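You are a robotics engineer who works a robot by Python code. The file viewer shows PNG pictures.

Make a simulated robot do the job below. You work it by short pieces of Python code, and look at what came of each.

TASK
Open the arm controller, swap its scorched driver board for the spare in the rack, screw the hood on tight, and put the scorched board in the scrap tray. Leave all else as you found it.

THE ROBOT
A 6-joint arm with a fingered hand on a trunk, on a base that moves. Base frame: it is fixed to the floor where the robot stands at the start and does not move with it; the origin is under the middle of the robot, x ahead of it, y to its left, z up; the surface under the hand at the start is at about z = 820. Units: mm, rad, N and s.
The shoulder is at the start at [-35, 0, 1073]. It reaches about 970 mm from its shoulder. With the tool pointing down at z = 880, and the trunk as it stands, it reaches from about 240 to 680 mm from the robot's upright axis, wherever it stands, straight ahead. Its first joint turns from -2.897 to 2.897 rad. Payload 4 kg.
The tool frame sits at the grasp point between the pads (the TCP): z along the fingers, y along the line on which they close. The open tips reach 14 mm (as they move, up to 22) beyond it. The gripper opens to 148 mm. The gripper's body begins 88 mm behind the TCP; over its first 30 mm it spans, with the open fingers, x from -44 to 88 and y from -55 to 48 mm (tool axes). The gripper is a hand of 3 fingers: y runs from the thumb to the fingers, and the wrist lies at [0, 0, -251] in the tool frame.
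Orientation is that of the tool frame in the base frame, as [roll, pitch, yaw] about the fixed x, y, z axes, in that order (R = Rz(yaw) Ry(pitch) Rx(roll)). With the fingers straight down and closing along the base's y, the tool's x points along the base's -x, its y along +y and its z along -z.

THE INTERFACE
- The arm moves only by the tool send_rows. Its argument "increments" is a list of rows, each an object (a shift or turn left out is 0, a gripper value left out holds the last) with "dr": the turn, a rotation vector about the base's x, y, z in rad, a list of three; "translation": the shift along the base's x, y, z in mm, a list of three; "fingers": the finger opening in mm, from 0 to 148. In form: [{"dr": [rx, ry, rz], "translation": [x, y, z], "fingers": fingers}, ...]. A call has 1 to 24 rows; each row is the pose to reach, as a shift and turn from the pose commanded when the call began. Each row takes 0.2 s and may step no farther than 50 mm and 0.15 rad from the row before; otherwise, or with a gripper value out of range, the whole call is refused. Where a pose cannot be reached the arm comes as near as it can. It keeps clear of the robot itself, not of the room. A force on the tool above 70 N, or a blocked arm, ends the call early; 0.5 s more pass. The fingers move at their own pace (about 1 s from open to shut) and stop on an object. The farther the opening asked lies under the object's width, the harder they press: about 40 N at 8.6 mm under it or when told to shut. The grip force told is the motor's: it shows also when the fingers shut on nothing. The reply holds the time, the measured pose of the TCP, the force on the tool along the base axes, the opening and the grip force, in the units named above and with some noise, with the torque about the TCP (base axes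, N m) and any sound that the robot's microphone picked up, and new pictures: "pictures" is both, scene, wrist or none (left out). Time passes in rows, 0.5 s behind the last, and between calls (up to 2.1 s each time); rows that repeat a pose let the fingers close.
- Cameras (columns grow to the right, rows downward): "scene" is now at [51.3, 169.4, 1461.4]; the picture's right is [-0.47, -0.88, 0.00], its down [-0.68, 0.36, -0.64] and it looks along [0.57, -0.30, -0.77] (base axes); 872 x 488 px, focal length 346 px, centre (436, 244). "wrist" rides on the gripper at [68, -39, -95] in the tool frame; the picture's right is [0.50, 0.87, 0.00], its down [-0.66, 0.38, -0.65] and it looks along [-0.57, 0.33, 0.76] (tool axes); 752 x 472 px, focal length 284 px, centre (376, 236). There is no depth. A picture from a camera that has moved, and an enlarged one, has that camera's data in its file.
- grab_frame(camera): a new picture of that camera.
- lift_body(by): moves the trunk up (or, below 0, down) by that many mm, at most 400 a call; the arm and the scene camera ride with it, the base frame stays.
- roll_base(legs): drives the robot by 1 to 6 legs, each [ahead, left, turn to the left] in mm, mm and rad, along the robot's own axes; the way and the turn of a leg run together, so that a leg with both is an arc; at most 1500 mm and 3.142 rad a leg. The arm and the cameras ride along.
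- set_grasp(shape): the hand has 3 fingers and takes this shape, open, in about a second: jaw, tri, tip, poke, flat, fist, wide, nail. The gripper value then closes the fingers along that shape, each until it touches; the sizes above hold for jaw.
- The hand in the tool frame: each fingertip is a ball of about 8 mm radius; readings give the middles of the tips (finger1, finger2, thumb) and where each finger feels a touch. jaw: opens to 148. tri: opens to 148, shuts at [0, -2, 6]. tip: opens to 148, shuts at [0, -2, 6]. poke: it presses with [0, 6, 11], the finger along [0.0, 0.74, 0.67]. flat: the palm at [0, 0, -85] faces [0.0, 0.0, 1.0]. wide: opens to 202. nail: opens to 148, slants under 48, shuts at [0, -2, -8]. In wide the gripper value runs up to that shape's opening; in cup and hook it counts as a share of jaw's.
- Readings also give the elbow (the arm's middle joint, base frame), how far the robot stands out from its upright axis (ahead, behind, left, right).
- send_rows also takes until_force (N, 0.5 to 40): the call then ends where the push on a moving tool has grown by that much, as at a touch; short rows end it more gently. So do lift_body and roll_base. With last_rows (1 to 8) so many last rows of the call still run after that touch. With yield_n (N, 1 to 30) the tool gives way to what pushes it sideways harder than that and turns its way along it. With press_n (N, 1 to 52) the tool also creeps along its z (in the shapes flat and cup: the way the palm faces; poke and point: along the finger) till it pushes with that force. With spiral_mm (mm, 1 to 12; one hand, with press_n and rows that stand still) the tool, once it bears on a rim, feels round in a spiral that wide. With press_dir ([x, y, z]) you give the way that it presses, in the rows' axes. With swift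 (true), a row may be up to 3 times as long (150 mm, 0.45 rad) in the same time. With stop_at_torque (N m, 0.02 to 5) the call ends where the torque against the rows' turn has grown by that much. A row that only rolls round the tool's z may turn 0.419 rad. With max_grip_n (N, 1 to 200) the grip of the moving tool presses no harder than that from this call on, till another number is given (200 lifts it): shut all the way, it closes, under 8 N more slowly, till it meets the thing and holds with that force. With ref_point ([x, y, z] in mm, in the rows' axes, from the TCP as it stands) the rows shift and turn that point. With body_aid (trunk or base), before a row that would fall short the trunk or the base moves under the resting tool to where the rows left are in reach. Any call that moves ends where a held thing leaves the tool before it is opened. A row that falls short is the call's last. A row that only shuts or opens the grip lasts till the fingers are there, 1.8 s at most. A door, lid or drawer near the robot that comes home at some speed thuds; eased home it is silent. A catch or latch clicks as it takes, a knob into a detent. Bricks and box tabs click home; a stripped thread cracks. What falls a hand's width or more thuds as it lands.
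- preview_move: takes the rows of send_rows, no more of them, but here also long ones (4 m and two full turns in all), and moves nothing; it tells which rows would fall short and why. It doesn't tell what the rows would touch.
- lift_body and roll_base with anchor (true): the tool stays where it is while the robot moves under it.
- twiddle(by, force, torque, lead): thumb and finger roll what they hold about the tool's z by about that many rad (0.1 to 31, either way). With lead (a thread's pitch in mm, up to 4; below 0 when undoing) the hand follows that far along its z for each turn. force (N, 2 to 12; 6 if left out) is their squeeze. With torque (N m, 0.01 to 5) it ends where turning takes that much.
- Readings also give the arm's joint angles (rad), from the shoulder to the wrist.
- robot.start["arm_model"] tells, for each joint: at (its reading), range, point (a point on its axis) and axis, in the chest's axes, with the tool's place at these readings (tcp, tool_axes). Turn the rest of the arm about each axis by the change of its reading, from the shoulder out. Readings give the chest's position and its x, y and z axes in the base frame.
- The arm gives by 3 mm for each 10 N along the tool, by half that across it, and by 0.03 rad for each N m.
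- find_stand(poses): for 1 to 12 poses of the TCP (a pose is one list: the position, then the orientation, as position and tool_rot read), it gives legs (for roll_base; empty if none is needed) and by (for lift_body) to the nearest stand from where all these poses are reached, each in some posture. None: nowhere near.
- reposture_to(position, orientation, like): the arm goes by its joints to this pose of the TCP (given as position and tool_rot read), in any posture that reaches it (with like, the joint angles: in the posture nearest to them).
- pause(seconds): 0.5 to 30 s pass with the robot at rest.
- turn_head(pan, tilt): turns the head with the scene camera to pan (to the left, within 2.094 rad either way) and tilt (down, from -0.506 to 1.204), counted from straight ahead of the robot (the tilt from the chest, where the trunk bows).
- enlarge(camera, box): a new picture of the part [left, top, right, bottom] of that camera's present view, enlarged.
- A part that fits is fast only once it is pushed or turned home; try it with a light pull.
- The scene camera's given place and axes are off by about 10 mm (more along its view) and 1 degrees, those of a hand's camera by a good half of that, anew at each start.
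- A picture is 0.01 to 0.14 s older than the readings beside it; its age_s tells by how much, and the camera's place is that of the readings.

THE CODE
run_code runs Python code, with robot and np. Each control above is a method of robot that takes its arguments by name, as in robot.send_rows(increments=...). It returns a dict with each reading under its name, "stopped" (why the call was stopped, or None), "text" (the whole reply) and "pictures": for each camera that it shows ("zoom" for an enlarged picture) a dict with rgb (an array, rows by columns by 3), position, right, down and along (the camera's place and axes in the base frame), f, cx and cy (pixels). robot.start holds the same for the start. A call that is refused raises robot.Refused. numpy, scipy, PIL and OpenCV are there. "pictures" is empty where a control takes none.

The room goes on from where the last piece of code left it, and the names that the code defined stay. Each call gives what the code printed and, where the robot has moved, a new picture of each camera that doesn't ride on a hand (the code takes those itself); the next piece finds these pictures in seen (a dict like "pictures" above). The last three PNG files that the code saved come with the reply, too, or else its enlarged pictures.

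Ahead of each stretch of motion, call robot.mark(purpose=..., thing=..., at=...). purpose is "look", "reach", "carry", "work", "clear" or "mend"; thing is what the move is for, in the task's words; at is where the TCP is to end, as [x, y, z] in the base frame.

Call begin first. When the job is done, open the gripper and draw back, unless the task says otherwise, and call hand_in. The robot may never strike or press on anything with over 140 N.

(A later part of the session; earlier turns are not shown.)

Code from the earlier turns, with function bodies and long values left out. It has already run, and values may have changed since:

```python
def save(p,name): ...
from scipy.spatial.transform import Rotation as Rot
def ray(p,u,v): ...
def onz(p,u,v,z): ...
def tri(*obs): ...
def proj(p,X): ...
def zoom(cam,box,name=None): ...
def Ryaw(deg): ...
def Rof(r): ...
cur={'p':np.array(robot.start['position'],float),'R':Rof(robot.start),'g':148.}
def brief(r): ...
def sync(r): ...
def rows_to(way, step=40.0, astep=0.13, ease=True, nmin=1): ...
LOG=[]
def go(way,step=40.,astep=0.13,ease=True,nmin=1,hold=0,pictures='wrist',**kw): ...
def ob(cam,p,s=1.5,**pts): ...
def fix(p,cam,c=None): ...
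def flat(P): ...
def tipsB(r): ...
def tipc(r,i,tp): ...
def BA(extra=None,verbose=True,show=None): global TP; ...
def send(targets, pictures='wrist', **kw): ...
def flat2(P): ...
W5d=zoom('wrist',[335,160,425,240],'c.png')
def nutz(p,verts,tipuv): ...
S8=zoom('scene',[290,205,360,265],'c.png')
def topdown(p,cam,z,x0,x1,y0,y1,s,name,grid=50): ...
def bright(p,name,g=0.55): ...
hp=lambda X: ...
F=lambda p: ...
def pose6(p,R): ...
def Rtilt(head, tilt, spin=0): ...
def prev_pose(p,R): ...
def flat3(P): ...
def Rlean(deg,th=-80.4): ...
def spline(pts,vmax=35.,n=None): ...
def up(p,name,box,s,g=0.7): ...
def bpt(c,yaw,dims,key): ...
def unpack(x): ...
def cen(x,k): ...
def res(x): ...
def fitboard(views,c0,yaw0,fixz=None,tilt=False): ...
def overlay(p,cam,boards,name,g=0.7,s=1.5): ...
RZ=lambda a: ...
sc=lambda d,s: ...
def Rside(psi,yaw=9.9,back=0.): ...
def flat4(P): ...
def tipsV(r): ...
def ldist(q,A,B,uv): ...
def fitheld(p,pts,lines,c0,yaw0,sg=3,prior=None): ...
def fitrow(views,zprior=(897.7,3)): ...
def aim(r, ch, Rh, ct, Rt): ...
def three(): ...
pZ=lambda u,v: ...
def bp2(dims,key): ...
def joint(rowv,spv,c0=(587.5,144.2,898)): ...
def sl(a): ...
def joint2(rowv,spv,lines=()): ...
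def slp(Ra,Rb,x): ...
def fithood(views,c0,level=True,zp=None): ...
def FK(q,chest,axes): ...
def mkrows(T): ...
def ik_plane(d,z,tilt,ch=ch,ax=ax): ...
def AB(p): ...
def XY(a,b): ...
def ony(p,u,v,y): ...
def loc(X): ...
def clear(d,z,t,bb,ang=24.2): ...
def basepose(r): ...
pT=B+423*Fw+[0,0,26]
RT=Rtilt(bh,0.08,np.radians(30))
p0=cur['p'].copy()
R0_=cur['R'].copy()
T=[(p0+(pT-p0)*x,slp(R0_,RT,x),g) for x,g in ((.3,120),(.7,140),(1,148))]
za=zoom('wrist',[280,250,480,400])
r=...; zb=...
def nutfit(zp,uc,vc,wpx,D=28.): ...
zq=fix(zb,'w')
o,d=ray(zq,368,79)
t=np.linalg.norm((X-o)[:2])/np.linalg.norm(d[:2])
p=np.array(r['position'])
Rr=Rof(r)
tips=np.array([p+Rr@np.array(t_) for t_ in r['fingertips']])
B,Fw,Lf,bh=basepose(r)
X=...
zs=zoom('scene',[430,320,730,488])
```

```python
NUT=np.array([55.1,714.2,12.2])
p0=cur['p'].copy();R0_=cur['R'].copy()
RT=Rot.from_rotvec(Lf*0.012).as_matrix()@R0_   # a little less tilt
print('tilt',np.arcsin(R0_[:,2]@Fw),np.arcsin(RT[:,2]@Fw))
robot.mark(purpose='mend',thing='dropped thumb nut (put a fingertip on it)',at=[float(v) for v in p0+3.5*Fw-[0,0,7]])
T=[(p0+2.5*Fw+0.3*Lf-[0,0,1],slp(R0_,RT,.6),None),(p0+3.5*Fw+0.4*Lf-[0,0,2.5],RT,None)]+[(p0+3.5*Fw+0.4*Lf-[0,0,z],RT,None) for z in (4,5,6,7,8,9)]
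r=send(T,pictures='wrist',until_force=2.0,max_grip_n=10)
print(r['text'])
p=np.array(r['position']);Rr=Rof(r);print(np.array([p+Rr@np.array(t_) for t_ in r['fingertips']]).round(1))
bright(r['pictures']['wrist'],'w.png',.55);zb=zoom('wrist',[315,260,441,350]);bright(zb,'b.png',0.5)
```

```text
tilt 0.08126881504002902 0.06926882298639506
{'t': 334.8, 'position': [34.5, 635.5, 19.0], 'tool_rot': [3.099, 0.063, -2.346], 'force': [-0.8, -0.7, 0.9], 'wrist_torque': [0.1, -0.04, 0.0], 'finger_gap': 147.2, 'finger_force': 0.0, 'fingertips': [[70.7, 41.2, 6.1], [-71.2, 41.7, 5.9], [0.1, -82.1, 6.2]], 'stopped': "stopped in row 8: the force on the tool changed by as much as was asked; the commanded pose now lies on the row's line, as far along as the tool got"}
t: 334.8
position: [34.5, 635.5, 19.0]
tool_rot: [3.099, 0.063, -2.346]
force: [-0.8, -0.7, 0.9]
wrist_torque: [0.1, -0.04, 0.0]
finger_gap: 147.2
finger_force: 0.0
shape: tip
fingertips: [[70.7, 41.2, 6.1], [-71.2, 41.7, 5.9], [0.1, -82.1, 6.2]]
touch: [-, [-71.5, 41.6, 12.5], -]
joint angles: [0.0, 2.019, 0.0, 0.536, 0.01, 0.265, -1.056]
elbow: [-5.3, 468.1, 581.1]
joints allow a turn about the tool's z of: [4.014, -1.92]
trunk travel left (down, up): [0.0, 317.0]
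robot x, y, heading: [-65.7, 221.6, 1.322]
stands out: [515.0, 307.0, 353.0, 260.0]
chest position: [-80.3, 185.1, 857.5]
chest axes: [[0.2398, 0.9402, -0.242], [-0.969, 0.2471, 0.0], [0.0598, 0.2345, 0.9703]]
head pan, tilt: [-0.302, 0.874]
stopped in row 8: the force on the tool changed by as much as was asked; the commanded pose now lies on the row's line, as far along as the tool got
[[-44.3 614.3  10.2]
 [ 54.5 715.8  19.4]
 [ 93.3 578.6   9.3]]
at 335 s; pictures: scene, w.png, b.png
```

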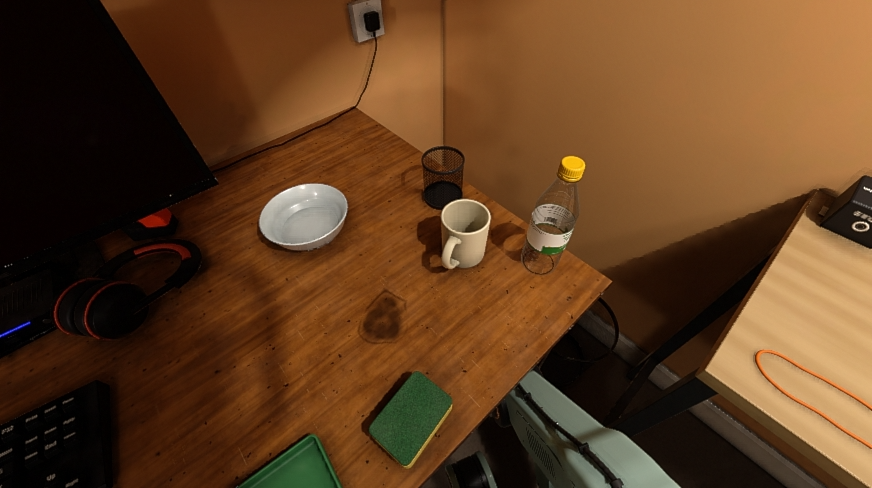

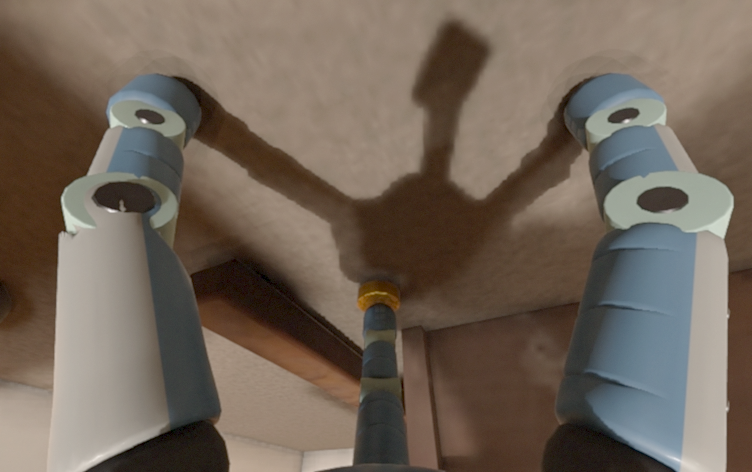

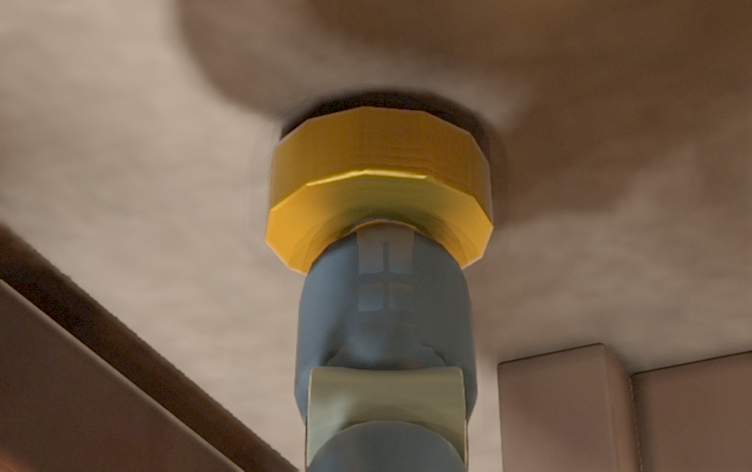

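```python
zc=zoom('wrist',[350,268,410,312]);bright(zc,'a.png',0.35)
bright(W5d,'b.png',0.6);bright(S8,'c.png',0.6)
```

```text
at 335 s; pictures: a.png, b.png, c.png
```

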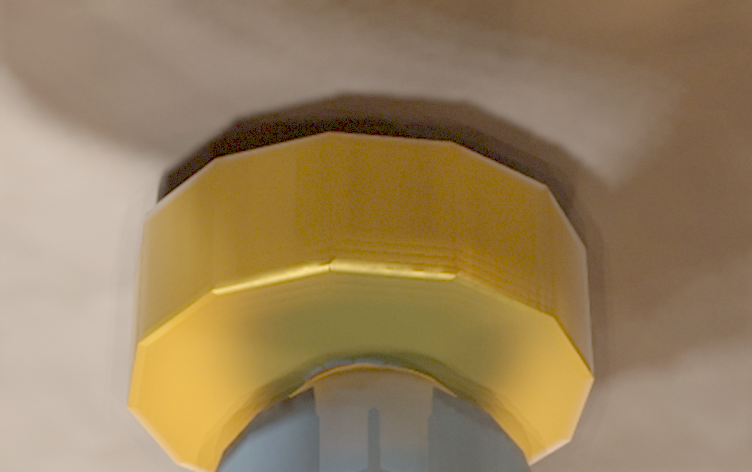

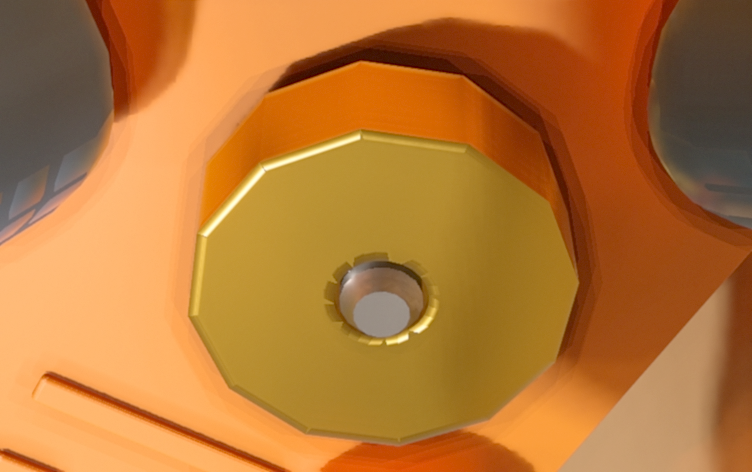

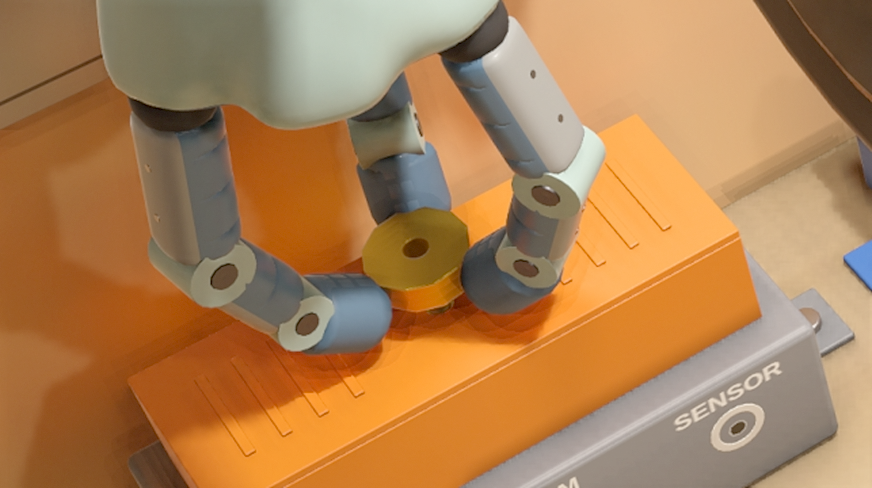

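```python
bh=1.322;Fw=np.array([np.cos(bh),np.sin(bh),0]);Lf=np.array([-np.sin(bh),np.cos(bh),0])
Rs=cur['R'].copy();ps=cur['p'].copy();t0=np.arcsin(Rs[:,2]@Fw);print(t0)
e2t=np.array([-np.cos(np.radians(30)),np.sin(np.radians(30)),0])
def ball(g): return e2t*(g/2+8.5)+[0,0,6.1]
Wr0=ps-251*Rs[:,2];zb0=(ps+Rs@ball(148))[2]
def dragpose(s,pre=1.5):
    g=148-(148-16)*s;t=t0+(-0.015-t0)*s
    R=Rot.from_rotvec(Lf*(t0-t)).as_matrix()@Rs
    p=Wr0-3*s*Fw+251*R[:,2]
    p[2]+=zb0-pre-(p+R@ball(g))[2]
    return p,R,g
for s in (0,.5,1): 
    p,R,g=dragpose(s);print(s,p.round(1),(p+R@ball(g)).round(1),g)
robot.mark(purpose='mend',thing='dropped thumb nut (draw it within reach)',at=[float(v) for v in dragpose(1)[0]])
T=[dragpose(s) for s in (0,.04,.11,.19,.27,.35,.43,.5)]
r=send(T,pictures='wrist',max_grip_n=12)
print(r['text'])
p=np.array(r['position']);Rr=Rof(r);print(np.array([p+Rr@np.array(t_) for t_ in r['fingertips']]).round(1))
bright(r['pictures']['wrist'],'w.png',.55);zb=zoom('wrist',[295,230,465,350]);bright(zb,'b.png',0.5)
```

```text
0.0758516061475279
0 [ 34.5 635.5  17.5] [ 55.  715.7  17.7] 148
0.5 [ 31.3 623.   22.3] [ 43.6 671.1  17.7] 82.0
1 [ 28.2 610.5  24. ] [ 32.2 626.4  17.7] 16
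{'t': 336.9, 'position': [32.6, 627.0, 23.8], 'tool_rot': [3.11, 0.045, -2.344], 'force': [1.0, 3.7, 8.8], 'wrist_torque': [0.72, -0.17, -0.01], 'finger_gap': 126.7, 'finger_force': 12.0, 'fingertips': [[47.4, 26.4, 11.2], [-61.2, 35.1, 7.9], [-0.4, -63.1, 8.8]], 'stopped': None}
t: 336.9
position: [32.6, 627.0, 23.8]
tool_rot: [3.11, 0.045, -2.344]
force: [1.0, 3.7, 8.8]
wrist_torque: [0.72, -0.17, -0.01]
finger_gap: 126.7
finger_force: 12.0
shape: tip
fingertips: [[47.4, 26.4, 11.2], [-61.2, 35.1, 7.9], [-0.4, -63.1, 8.8]]
touch: [-, [-65.9, 37.1, 15.8], -]
joint angles: [0.0, 1.974, 0.0, 0.628, 0.017, 0.239, -1.065]
elbow: [-6.6, 480.4, 595.3]
joints allow a turn about the tool's z of: [4.014, -1.92]
trunk travel left (down, up): [0.0, 317.0]
robot x, y, heading: [-65.7, 221.6, 1.322]
stands out: [497.0, 307.0, 353.0, 260.0]
chest position: [-80.4, 184.7, 857.5]
chest axes: [[0.2398, 0.9403, -0.2416], [-0.969, 0.2472, 0.0], [0.0597, 0.2341, 0.9704]]
head pan, tilt: [-0.302, 0.874]
[[-19.3 612.1  11.3]
 [ 50.2 695.7  19.8]
 [ 78.2 583.8  13. ]]
at 337 s; pictures: scene, w.png, b.png
```

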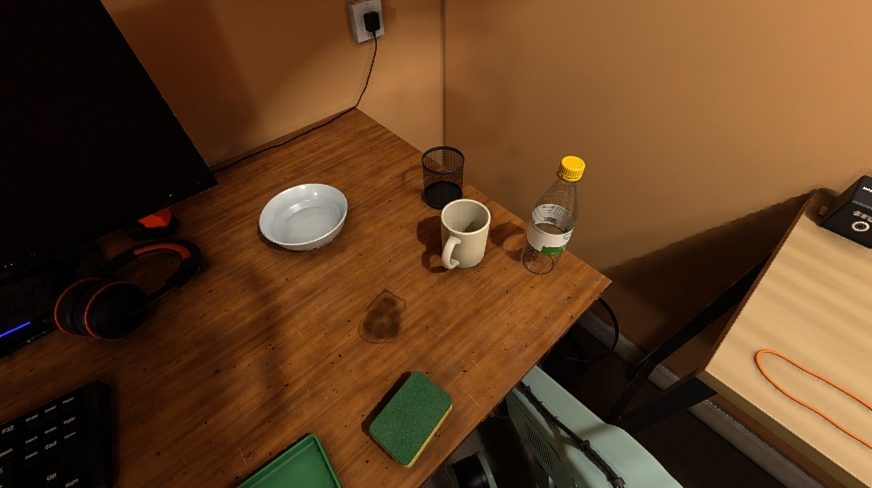

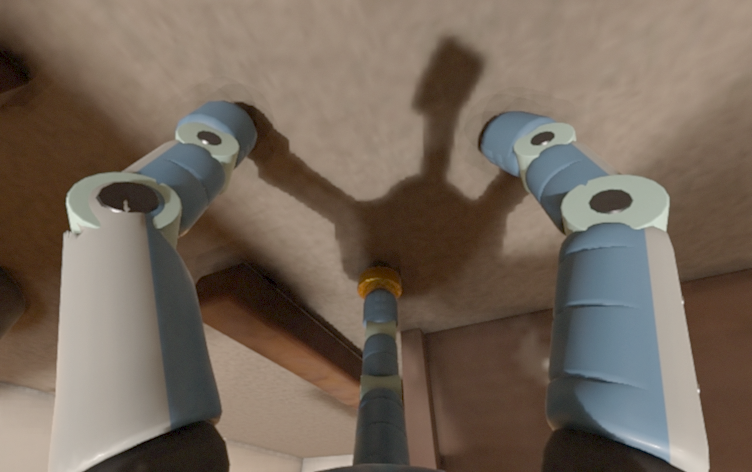

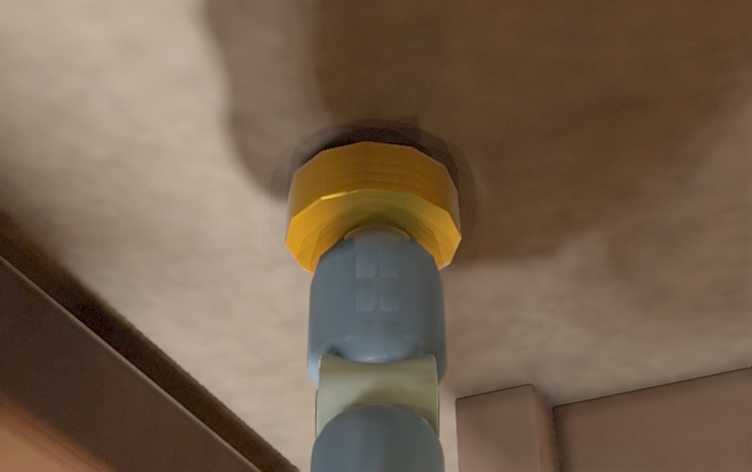

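```python
robot.mark(purpose='mend',thing='dropped thumb nut (draw it within reach)',at=[float(v) for v in np.array(r['position'])-105*Fw])
r=robot.roll_base(legs=[[-105,0,0]]);sync(r);LOG.append(r);print(r['text'])
p=np.array(r['position']);Rr=Rof(r);print(np.array([p+Rr@np.array(t_) for t_ in r['fingertips']]).round(1))
Wn=robot.grab_frame(camera='wrist')['pictures']['wrist'];bright(Wn,'w.png',.55);zb=zoom('wrist',[295,230,465,350]);bright(zb,'b.png',0.5)
```

```text
t: 338.6
position: [6.1, 526.2, 25.7]
tool_rot: [3.107, 0.049, -2.344]
force: [-0.1, -0.5, 13.6]
wrist_torque: [0.93, -0.21, 0.01]
finger_gap: 124.8
finger_force: 12.0
shape: tip
fingertips: [[47.4, 26.4, 11.2], [-57.4, 33.0, 9.5], [0.1, -63.9, 8.6]]
touch: [-, [-61.9, 34.4, 16.4], -]
joint angles: [0.0, 1.965, 0.0, 0.646, 0.017, 0.225, -1.065]
elbow: [-29.1, 380.9, 597.4]
trunk travel left (down, up): [0.0, 317.0]
robot x, y, heading: [-92.6, 125.2, 1.324]
stands out: [494.0, 307.0, 353.0, 260.0]
chest position: [-104.5, 84.6, 856.8]
chest axes: [[0.2398, 0.9403, -0.2414], [-0.969, 0.2472, 0.0], [0.0597, 0.2339, 0.9704]]
head pan, tilt: [-0.302, 0.874]
[[-45.8 511.4  13.1]
 [ 22.6 590.8  20.2]
 [ 51.9 482.1  14.9]]
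at 339 s; pictures: scene, w.png, b.png
```

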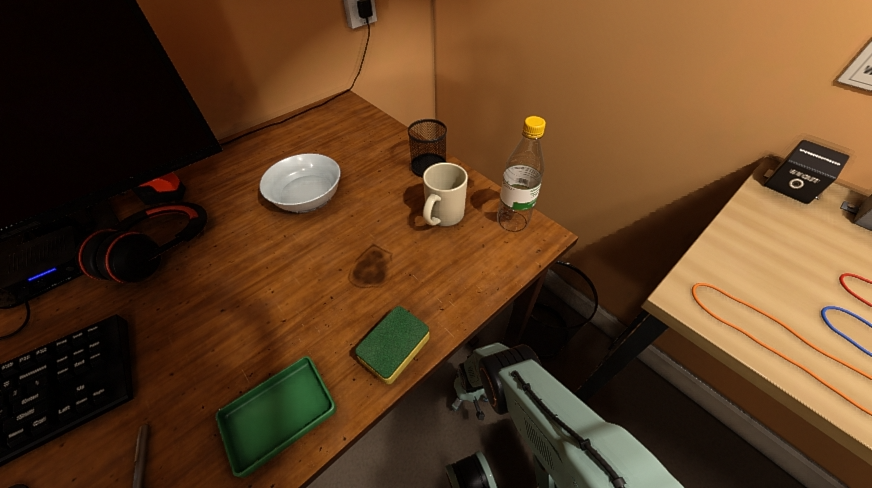

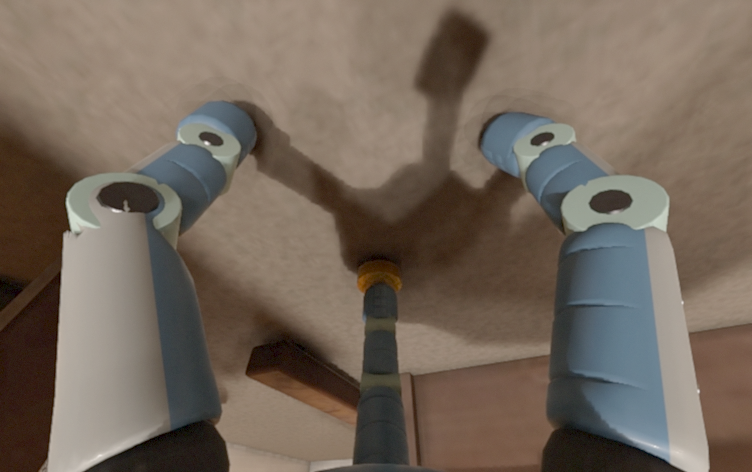

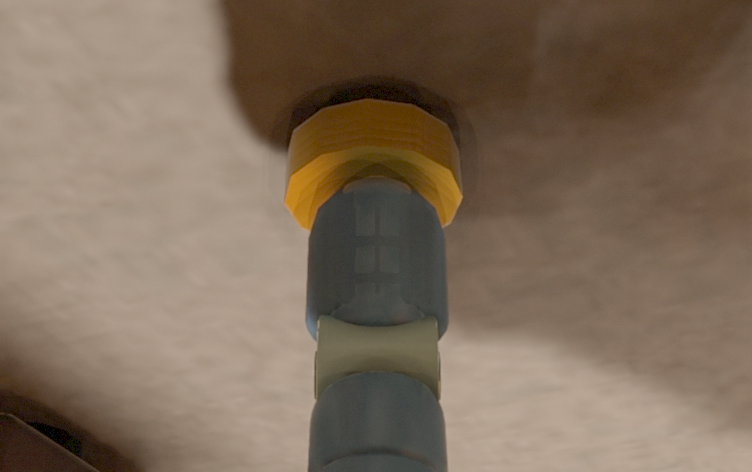

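```python
B=np.array(r['chest position'])*[1,1,0]+42.7*Fw;print(B)
p0=cur['p'].copy();R0_=cur['R'].copy()
pT=B+392*Fw+[0,0,36];RT=Rtilt(1.322,0.0,np.radians(30))
robot.mark(purpose='mend',thing='dropped thumb nut (come over it)',at=[22.,589.,36.])
T=[(p0+[0,0,1],R0_,119),(p0+[0,0,5],R0_,119),(p0+[0,0,11],R0_,119)]+[(p0+[0,0,11]+(pT-p0-[0,0,11])*x,slp(R0_,RT,x),g) for x,g in ((.3,100),(.7,75),(1,56))]
r=send(T,pictures='wrist',max_grip_n=5)
print(r['joint angles'],r['elbow'])
zb=zoom('wrist',[295,230,465,350]);bright(zb,'b.png',0.5);bright(r['pictures']['wrist'],'w.png',.55)
```

```text
[-93.98565762 125.98524622   0.        ]
{'t': 340.6, 'position': [2.3, 504.5, 36.3], 'tool_rot': [-3.139, 0.001, -2.345], 'force': [-0.1, -0.5, -0.6], 'wrist_torque': [-0.02, 0.01, 0.01], 'finger_gap': 71.0, 'finger_force': 0.1, 'fingertips': [[35.4, 20.1, 6.3], [-35.0, 20.1, 6.0], [0.8, -46.7, 6.1]], 'stopped': None}
[0.0, 1.899, 0.0, 0.78, -0.005, 0.22, -1.042] [-24.2, 396.1, 617.2]
at 341 s; pictures: scene, b.png, w.png
```

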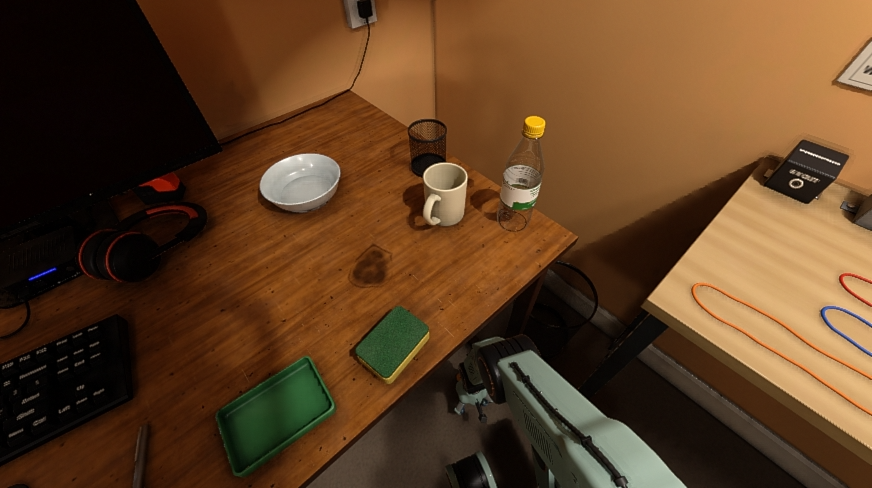

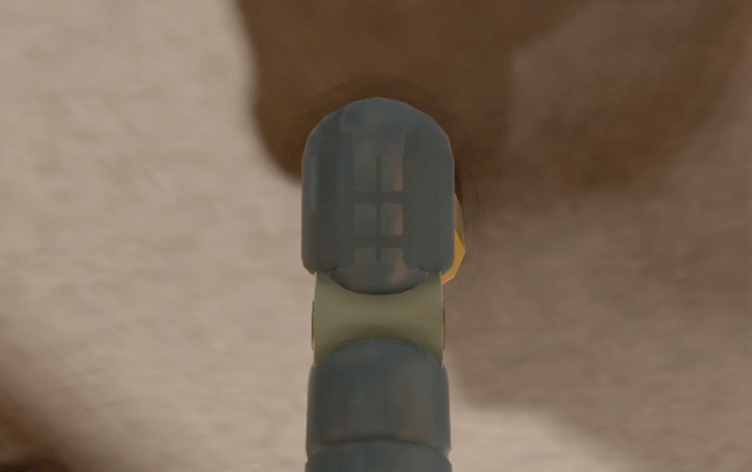

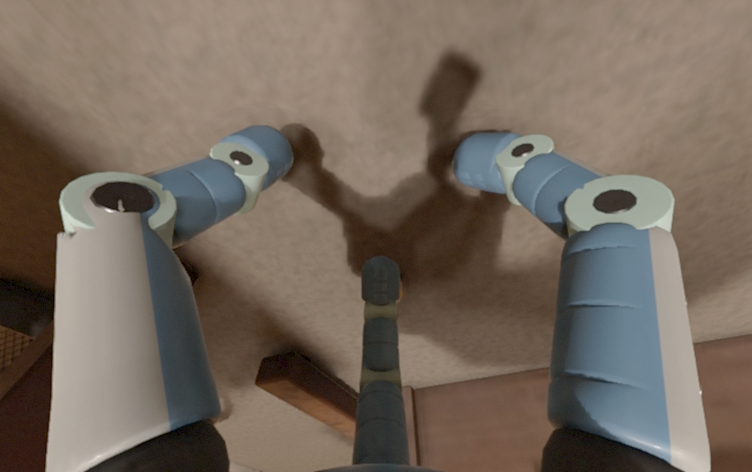

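```python
p0=cur['p'].copy()
r=send([(p0+4*Fw-[0,0,2],None,None),(p0+8*Fw-[0,0,4],None,None)],pictures='none',max_grip_n=5)
print(r['joint angles'],r['elbow'])
r=robot.roll_base(legs=[[78,0,0]],until_force=5);sync(r);LOG.append(r);print(r['text'])
Wn=robot.grab_frame(camera='wrist')['pictures']['wrist'];bright(Wn,'w.png',.55);zb=zoom('wrist',[280,130,480,290]);bright(zb,'b.png',0.5)
```

```text
{'t': 341.7, 'position': [5.3, 513.2, 30.4], 'tool_rot': [-3.139, 0.001, -2.345], 'force': [-0.2, -0.1, -0.3], 'wrist_torque': [-0.03, -0.03, 0.01], 'finger_gap': 55.1, 'finger_force': 0.0, 'fingertips': [[30.9, 17.1, 6.0], [-31.8, 18.3, 5.4], [0.4, -35.2, 6.0]], 'stopped': None}
[0.0, 1.934, 0.0, 0.693, -0.005, 0.272, -1.044] [-26.1, 388.6, 606.1]
t: 343.8
position: [24.2, 588.0, 30.5]
tool_rot: [-3.139, 0.001, -2.345]
force: [-0.7, -0.4, -0.6]
wrist_torque: [-0.02, -0.03, -0.02]
finger_gap: 55.1
finger_force: 0.1
shape: tip
fingertips: [[30.9, 17.1, 6.0], [-31.8, 18.3, 5.4], [0.4, -35.2, 6.0]]
joint angles: [0.0, 1.932, 0.0, 0.695, -0.005, 0.271, -1.044]
elbow: [-8.6, 464.8, 606.0]
trunk travel left (down, up): [0.0, 317.0]
robot x, y, heading: [-74.3, 201.9, 1.321]
stands out: [474.0, 307.0, 353.0, 260.0]
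chest position: [-86.2, 159.6, 858.5]
chest axes: [[0.2398, 0.9401, -0.2424], [-0.969, 0.2471, 0.0], [0.0599, 0.2349, 0.9702]]
head pan, tilt: [-0.302, 0.874]
at 344 s; pictures: scene, w.png, b.png
```

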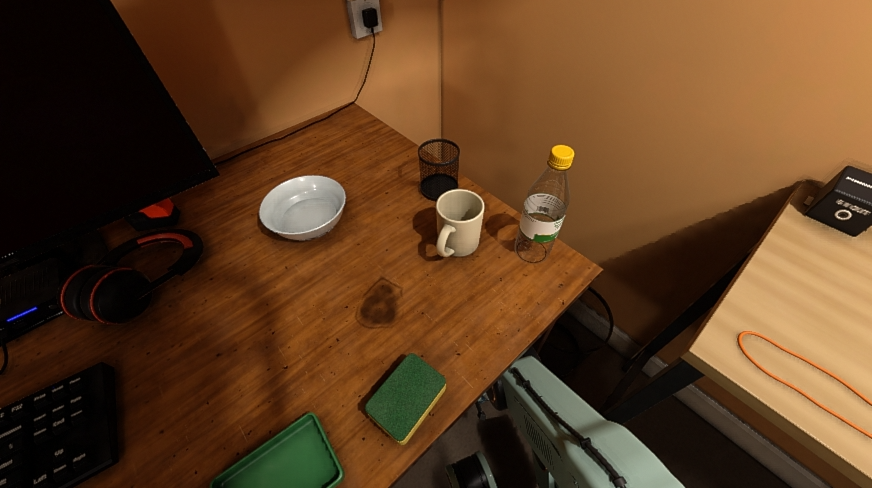

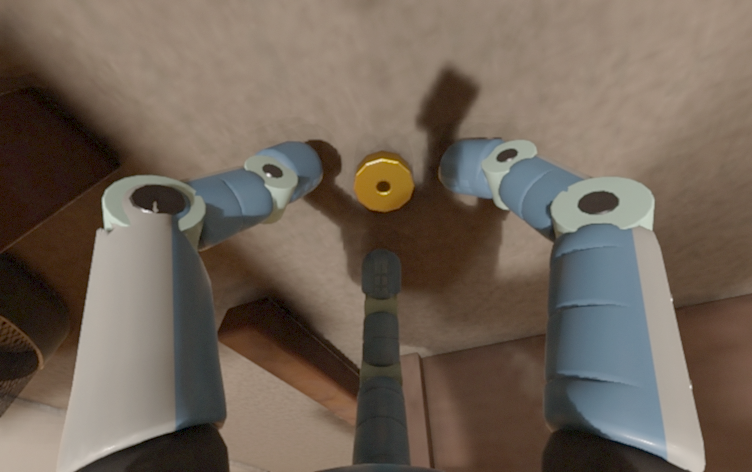

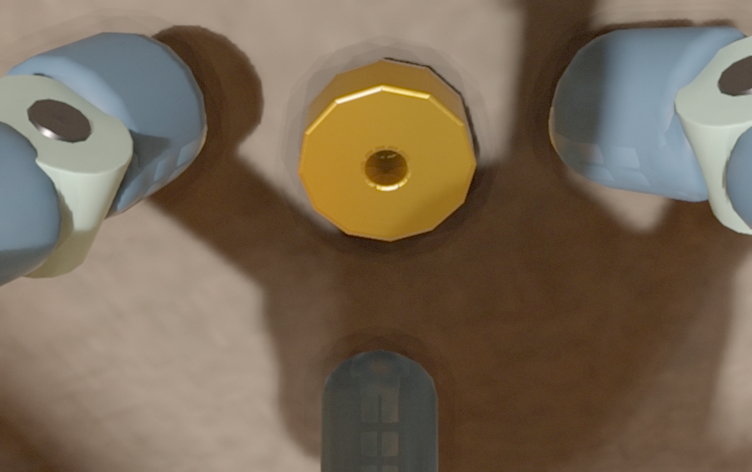

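```python
zq=fix(zb,'w');X=nutfit(zb,387,167,176);print('size',X.round(1),'plane',onz(zq,387,167,12.3).round(1))
p=np.array(r['position']);Rr=Rof(r)
print('tool frame',(Rr.T@(onz(zq,387,167,12.3)-p)).round(1))
NUT=onz(zq,387,167,12.3)
pv=prev_pose(np.array([NUT[0],NUT[1],14.]),cur['R']);print(pv['text'])
# how the nut sat in the hand when it was undone
for nm in ('W6d','W7d','W8d'):
    bright(globals()[nm],nm+'.png',.7)
for l in LOG[:14]: print(l['t'],l['position'],l['finger_gap'],l['finger_force'],l['fingertips'],l.get('touch'))
```

```text
size [ 21.9 588.   11.4] plane [ 21.8 587.5  12.3]
tool frame [ 2.1  1.4 18.2]
every row is in reach
fingertips at the last pose, as now bent (base frame): [[-13.0, 579.0, 9.0], [31.0, 623.0, 9.0], [48.0, 563.0, 9.0]]
4.0 [547.6, 149.7, 989.4] 48.5 0.1 [[26.3, 14.9, 5.1], [-27.1, 15.3, 5.8], [0.1, -32.9, 5.8]] None
5.2 [581.7, 169.0, 951.5] 44.4 0.1 [[25.7, 15.1, 5.5], [-26.0, 14.9, 5.9], [0.1, -29.6, 5.6]] None
8.6 [584.8, 165.1, 921.4] 44.7 0.0 [[25.7, 15.1, 5.5], [-26.0, 14.9, 5.9], [0.1, -29.6, 5.6]] [[25.9, 14.0, 14.6], None, None]
43.3 [585.9, 165.3, 921.5] 29.8 0.1 [[20.1, 11.2, 5.9], [-20.4, 10.9, 5.7], [-0.2, -23.5, 5.5]] [[18.8, 10.6, 14.5], None, None]
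137.5 [582.2, 166.7, 945.6] 0.2 11.7 [[1.2, 5.8, 4.3], [-12.0, 1.2, 7.2], [-0.2, -7.4, 5.3]] None
149.8 [448.7, 90.5, 1010.0] 58.7 0.0 [[31.6, 18.7, 6.3], [-32.6, 19.1, 5.8], [-0.3, -37.5, 6.3]] None
164.1 [587.8, 5.6, 1059.2] 99.1 0.1 [[50.2, 28.9, 6.3], [-49.6, 28.8, 6.4], [-0.5, -58.0, 6.6]] None
171.5 [149.9, -200.6, 1131.2] 147.3 0.0 [[70.9, 41.3, 6.5], [-71.6, 41.3, 5.9], [-0.1, -81.8, 6.3]] None
184.9 [-47.0, 438.9, 1090.5] 144.9 0.1 [[70.9, 41.3, 6.5], [-70.6, 41.6, 4.5], [0.1, -81.6, 5.6]] None
192.1 [591.0, 164.6, 961.8] 88.1 0.1 [[45.0, 26.7, 5.9], [-45.5, 25.7, 7.0], [-0.3, -52.5, 5.7]] None
195.1 [597.5, 168.2, 901.9] 88.1 0.0 [[45.0, 26.7, 5.9], [-45.5, 25.7, 7.0], [-0.3, -52.5, 5.7]] None
196.8 [597.3, 168.3, 902.0] 72.3 7.3 [[33.5, 20.7, 5.3], [-33.0, 20.2, 4.7], [0.2, -46.4, 6.0]] [[33.7, 14.8, 4.1], [-32.7, 15.3, 3.7], [0.1, -42.9, 5.7]]
200.1 [597.3, 167.9, 966.3] 70.8 2.7 [[33.0, 22.3, 5.8], [-33.5, 21.8, 6.2], [0.2, -46.4, 6.0]] [[33.3, 15.6, 4.6], [-32.7, 16.2, 5.0], [0.0, -41.2, 7.2]]
203.7 [422.1, -185.4, 862.7] 68.3 8.9 [[30.3, 19.7, 5.0], [-28.6, 19.9, 5.1], [0.2, -46.4, 6.0]] [[30.1, 15.3, 5.2], [-28.7, 15.1, 3.6], [0.4, -42.0, 5.9]]
at 344 s; pictures: scene, W6d.png, W7d.png, W8d.png
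```

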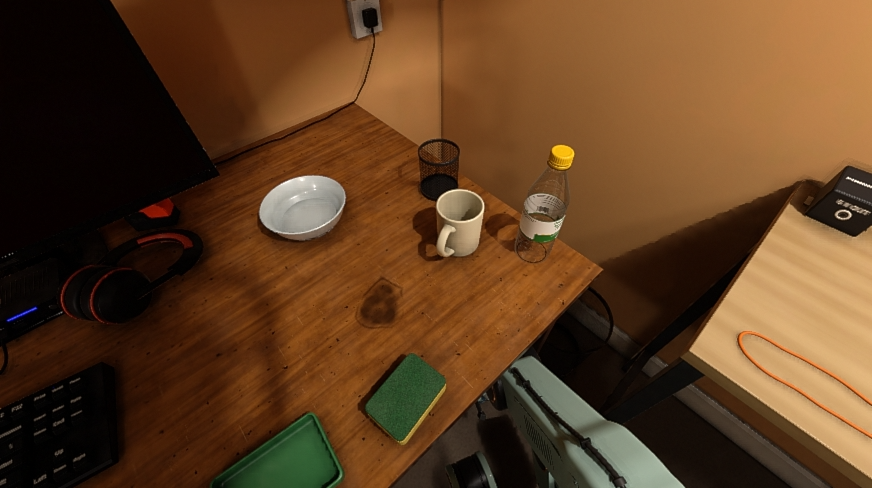

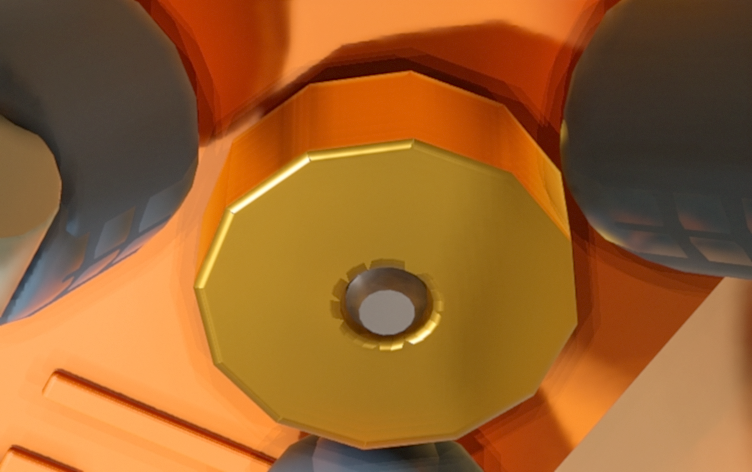

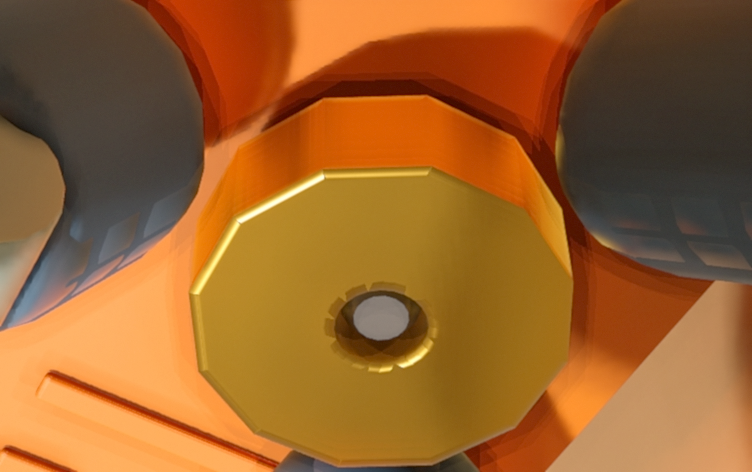

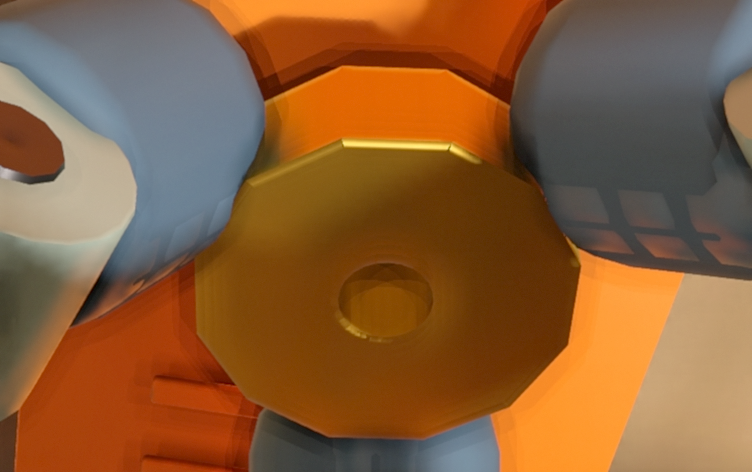

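```python
cs=[(384,87),(430,96),(463,126),(476,168),(305,131),(336,100),(300,173),(388,241),(433,231),(346,235)]
Pc=np.array([onz(zq,u,v,12.3) for u,v in cs]);ang=np.degrees(np.arctan2(Pc[:,1]-NUT[1],Pc[:,0]-NUT[0]))
ph=np.degrees(np.angle(np.exp(1j*np.radians(ang*12)).mean()))/12
f2=Rr@e2t;a2=np.degrees(np.arctan2(f2[1],f2[0]));dth=(ph+15-a2)%30
print('corner phase',ph,'finger2',a2,'turn',dth,np.linalg.norm(Pc[:,:2]-NUT[:2],axis=1).round(1))
p0=cur['p'].copy();R0_=cur['R'].copy();RT=Rot.from_euler('z',dth,degrees=True).as_matrix()@R0_
pT=np.array([NUT[0],NUT[1],15.3])
robot.mark(purpose='mend',thing='dropped thumb nut (grasp it)',at=[float(v) for v in pT])
T=[]
for x,xz,g in ((.35,.15,50),(.75,.4,46),(1,.65,42),(1,.85,42),(1,1,42)):
    q=p0+(pT-p0)*x;q[2]=p0[2]+(pT[2]-p0[2])*xz;T.append((q,slp(R0_,RT,x),g))
r=send(T,pictures='wrist',max_grip_n=5,until_force=2.5)
print(r['text'])
zb=zoom('wrist',[310,150,452,270]);bright(zb,'b.png',0.5)
```

```text
corner phase -11.677124958372275 finger2 75.64128892586768 turn 17.68158611576004 [13.6 13.7 13.5 14.  14.1 13.9 13.9 14.5 14.7 14.9]
{'t': 345.3, 'position': [22.8, 589.1, 16.5], 'tool_rot': [3.141, -0.001, -2.04], 'force': [-0.5, 0.9, 0.2], 'wrist_torque': [0.03, -0.06, -0.01], 'finger_gap': 40.1, 'finger_force': 0.0, 'fingertips': [[23.2, 12.7, 5.4], [-22.1, 13.5, 5.2], [0.2, -28.1, 5.8]], 'stopped': None}
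t: 345.3
position: [22.8, 589.1, 16.5]
tool_rot: [3.141, -0.001, -2.04]
force: [-0.5, 0.9, 0.2]
wrist_torque: [0.03, -0.06, -0.01]
finger_gap: 40.1
finger_force: 0.0
shape: tip
fingertips: [[23.2, 12.7, 5.4], [-22.1, 13.5, 5.2], [0.2, -28.1, 5.8]]
joint angles: [-0.003, 2.023, 0.0, 0.536, -0.007, 0.342, -1.342]
elbow: [-17.1, 441.8, 580.7]
joints allow a turn about the tool's z of: [4.363, -1.571]
trunk travel left (down, up): [0.0, 317.0]
robot x, y, heading: [-74.4, 201.6, 1.321]
stands out: [468.0, 307.0, 353.0, 260.0]
chest position: [-86.3, 159.1, 858.4]
chest axes: [[0.2398, 0.9402, -0.2421], [-0.969, 0.2471, 0.0], [0.0598, 0.2346, 0.9703]]
head pan, tilt: [-0.302, 0.874]
at 345 s; pictures: scene, b.png
```

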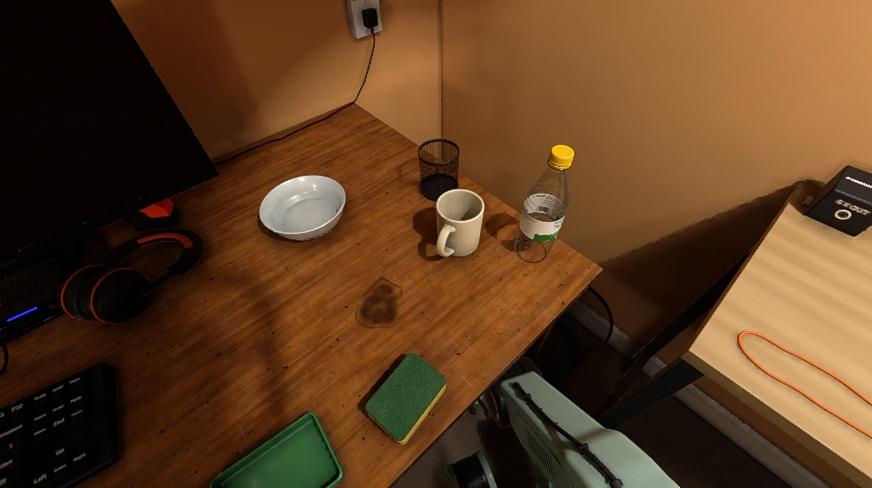

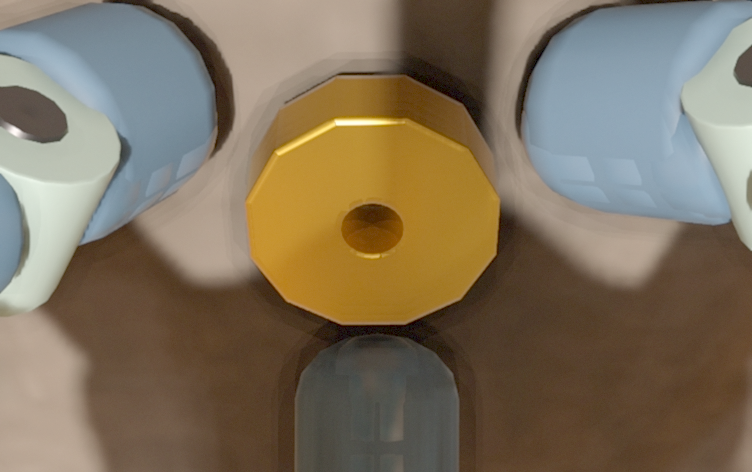

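```python
zq=fix(zb,'w');p=np.array(r['position']);Rr=Rof(r)
X=nutfit(zb,372.5,229,252,27.2);print('size',X.round(1),(Rr.T@(X-p)).round(1))
X=onz(zq,372.5,229,12.3);print('plane',X.round(1),(Rr.T@(X-p)).round(1))
```

```text
size [ 21.8 586.7  13.7] [ 2.5 -0.2  2.8]
plane [ 21.8 587.8  12.3] [1.6 0.3 4.2]
at 345 s; pictures: none, as the robot has not moved
```

```python
p0=cur['p'].copy();dxy=np.array([-0.8,-1.3,0])
r=send([(p0+dxy*min(1,z/1.2)-[0,0,z],None,None) for z in (0.8,1.5,2.1)],pictures='none',max_grip_n=5,until_force=1.5)
print(r.get('touch'),r['joint angles'])
p0=cur['p'].copy()
r=send([(p0,None,20)]*3,pictures='wrist',max_grip_n=5)
print(r['text'])
zb=zoom('wrist',[310,150,452,270]);bright(zb,'b.png',0.5)
```

```text
{'t': 346.6, 'position': [21.8, 586.7, 14.1], 'tool_rot': [-3.14, -0.001, -2.041], 'force': [-1.1, -1.0, 0.0], 'wrist_torque': [0.04, -0.02, 0.0], 'finger_gap': 42.3, 'finger_force': 0.1, 'fingertips': [[25.2, 13.4, 6.3], [-24.7, 14.7, 6.0], [-0.1, -29.3, 6.5]], 'stopped': "stopped in row 3: the force on the tool changed by as much as was asked; the commanded pose now lies on the row's line, as far along as the tool got"}
[None, [-25.2, 13.1, 15.2], None] [-0.003, 2.032, 0.0, 0.524, -0.007, 0.344, -1.34]
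{'t': 347.9, 'position': [21.9, 586.6, 14.1], 'tool_rot': [-3.14, -0.001, -2.041], 'force': [-1.0, -0.1, 0.1], 'wrist_torque': [0.0, 0.0, 0.0], 'finger_gap': 28.2, 'finger_force': 4.9, 'fingertips': [[17.5, 9.8, 3.7], [-15.6, 9.9, 5.2], [0.8, -19.7, 5.0]], 'stopped': None}
t: 347.9
position: [21.9, 586.6, 14.1]
tool_rot: [-3.14, -0.001, -2.041]
force: [-1.0, -0.1, 0.1]
mean force: [-0.03, -0.27, 0.22]
wrist_torque: [0.0, 0.0, 0.0]
finger_gap: 28.2
finger_force: 4.9
shape: tip
fingertips: [[17.5, 9.8, 3.7], [-15.6, 9.9, 5.2], [0.8, -19.7, 5.0]]
touch: [[12.3, 4.6, 4.8], [-10.8, 6.2, 5.4], [-0.8, -13.9, 4.7]]
joint angles: [-0.003, 2.032, 0.0, 0.524, -0.009, 0.346, -1.34]
elbow: [-16.1, 438.3, 577.3]
joints allow a turn about the tool's z of: [4.363, -1.571]
trunk travel left (down, up): [0.0, 317.0]
robot x, y, heading: [-74.4, 201.6, 1.321]
stands out: [462.0, 307.0, 353.0, 260.0]
chest position: [-86.3, 159.1, 858.4]
chest axes: [[0.2398, 0.9402, -0.2421], [-0.969, 0.2472, 0.0], [0.0598, 0.2346, 0.9703]]
head pan, tilt: [-0.302, 0.874]
at 348 s; pictures: scene, b.png
```

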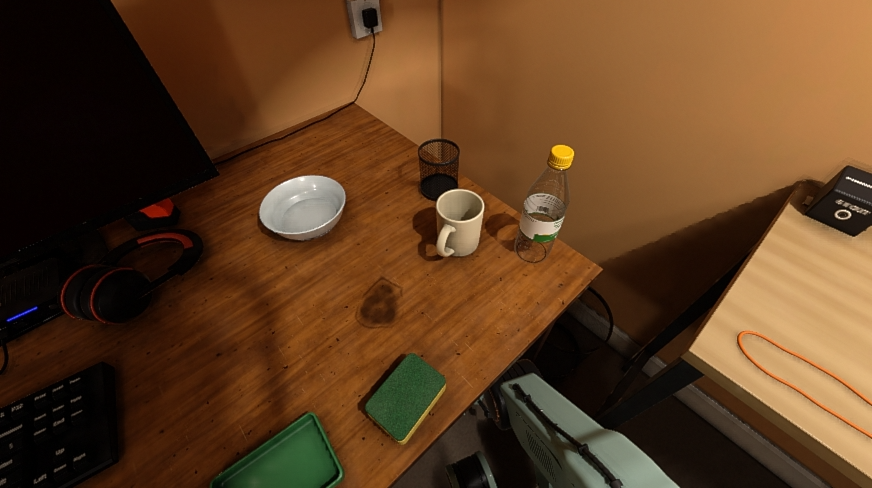

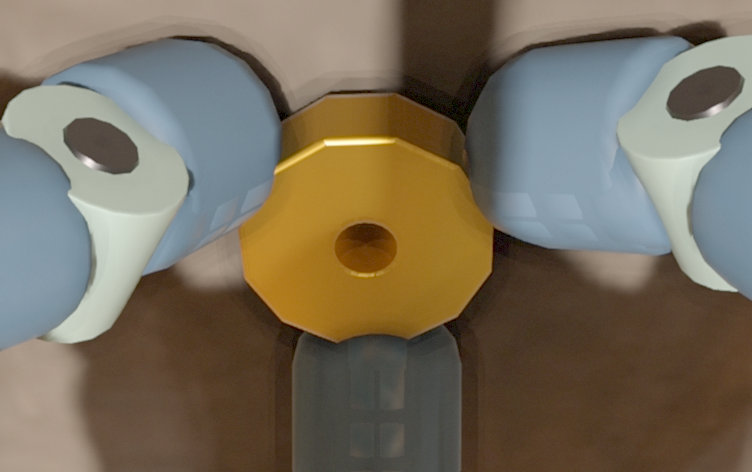

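```python
Zg0=zb
p0=cur['p'].copy()
robot.mark(purpose='mend',thing='dropped thumb nut (lift it and bring it out)',at=[float(v) for v in p0+[0,0,14]])
r=send([(p0+[0,0,z],None,None) for z in (3,9,14)],pictures='wrist',max_grip_n=5)
print(r['text'])
zb=zoom('wrist',[310,150,452,270]);bright(zb,'b.png',0.5)
```

```text
{'t': 348.9, 'position': [20.7, 586.0, 29.2], 'tool_rot': [-3.14, -0.001, -2.041], 'force': [0.4, 0.8, 0.6], 'wrist_torque': [0.01, -0.04, 0.0], 'finger_gap': 28.1, 'finger_force': 5.1, 'fingertips': [[17.5, 9.8, 3.7], [-15.6, 9.9, 5.2], [0.8, -19.7, 5.0]], 'stopped': None}
t: 348.9
position: [20.7, 586.0, 29.2]
tool_rot: [-3.14, -0.001, -2.041]
force: [0.4, 0.8, 0.6]
wrist_torque: [0.01, -0.04, 0.0]
finger_gap: 28.1
finger_force: 5.1
shape: tip
fingertips: [[17.5, 9.8, 3.7], [-15.6, 9.9, 5.2], [0.8, -19.7, 5.0]]
touch: [[11.5, 5.5, 4.6], [-11.1, 6.1, 4.6], [-0.8, -14.2, 5.9]]
joint angles: [-0.003, 1.946, 0.0, 0.679, -0.01, 0.274, -1.339]
elbow: [-9.8, 461.3, 603.8]
joints allow a turn about the tool's z of: [4.363, -1.571]
trunk travel left (down, up): [0.0, 317.0]
robot x, y, heading: [-74.4, 201.6, 1.321]
stands out: [462.0, 307.0, 353.0, 260.0]
chest position: [-86.3, 159.1, 858.4]
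chest axes: [[0.2398, 0.9401, -0.2421], [-0.969, 0.2471, 0.0], [0.0598, 0.2346, 0.9702]]
head pan, tilt: [-0.302, 0.874]
at 349 s; pictures: scene, b.png
```

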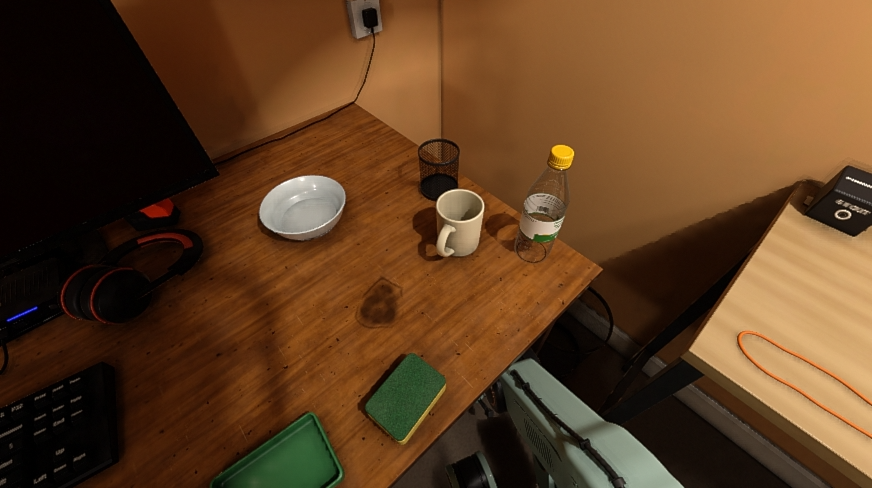

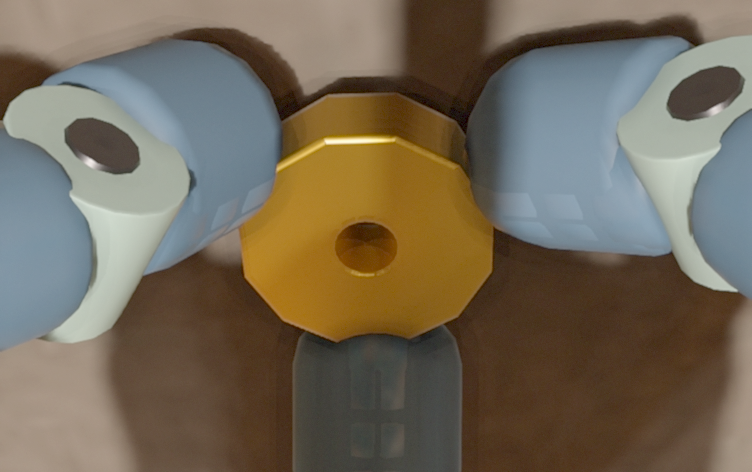

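```python
bx,by,bh=r['robot x, y, heading'];dv=np.array([-365,3])-np.array([bx,by])
ah=dv@[np.cos(bh),np.sin(bh)];lf=dv@[-np.sin(bh),np.cos(bh)];print(ah,lf)
robot.mark(purpose='mend',thing='dropped thumb nut (bring it back to the desk)',at=[35.,3.,29.])
r=robot.roll_base(legs=[[float(ah),float(lf),0],[0,0,float(-bh)]]);sync(r);LOG.append(r);print(r['text'])
zb=zoom('wrist',[310,150,452,270]);bright(zb,'b.png',0.5)
```

```text
-264.2742519556828 232.48535384678382
t: 354.8
position: [32.9, 3.5, 28.6]
tool_rot: [-3.141, -0.002, 2.926]
force: [0.0, -1.0, 1.0]
wrist_torque: [-0.02, 0.0, -0.01]
finger_gap: 28.2
finger_force: 5.1
shape: tip
fingertips: [[17.1, 10.2, 5.1], [-15.6, 9.9, 5.2], [0.8, -19.7, 5.0]]
touch: [[11.3, 5.3, 5.8], [-11.9, 5.2, 5.1], [-1.5, -14.2, 5.1]]
joint angles: [-0.003, 1.946, 0.0, 0.681, -0.009, 0.274, -1.34]
elbow: [-96.0, 4.1, 602.7]
trunk travel left (down, up): [0.0, 317.0]
robot x, y, heading: [-364.6, 2.1, 0.01]
stands out: [462.0, 307.0, 352.0, 260.0]
chest position: [-408.1, 0.8, 856.5]
chest axes: [[0.9702, 0.005, -0.2421], [-0.0052, 1.0, 0.0], [0.2421, 0.0012, 0.9703]]
head pan, tilt: [-0.302, 0.874]
at 355 s; pictures: scene, b.png
```

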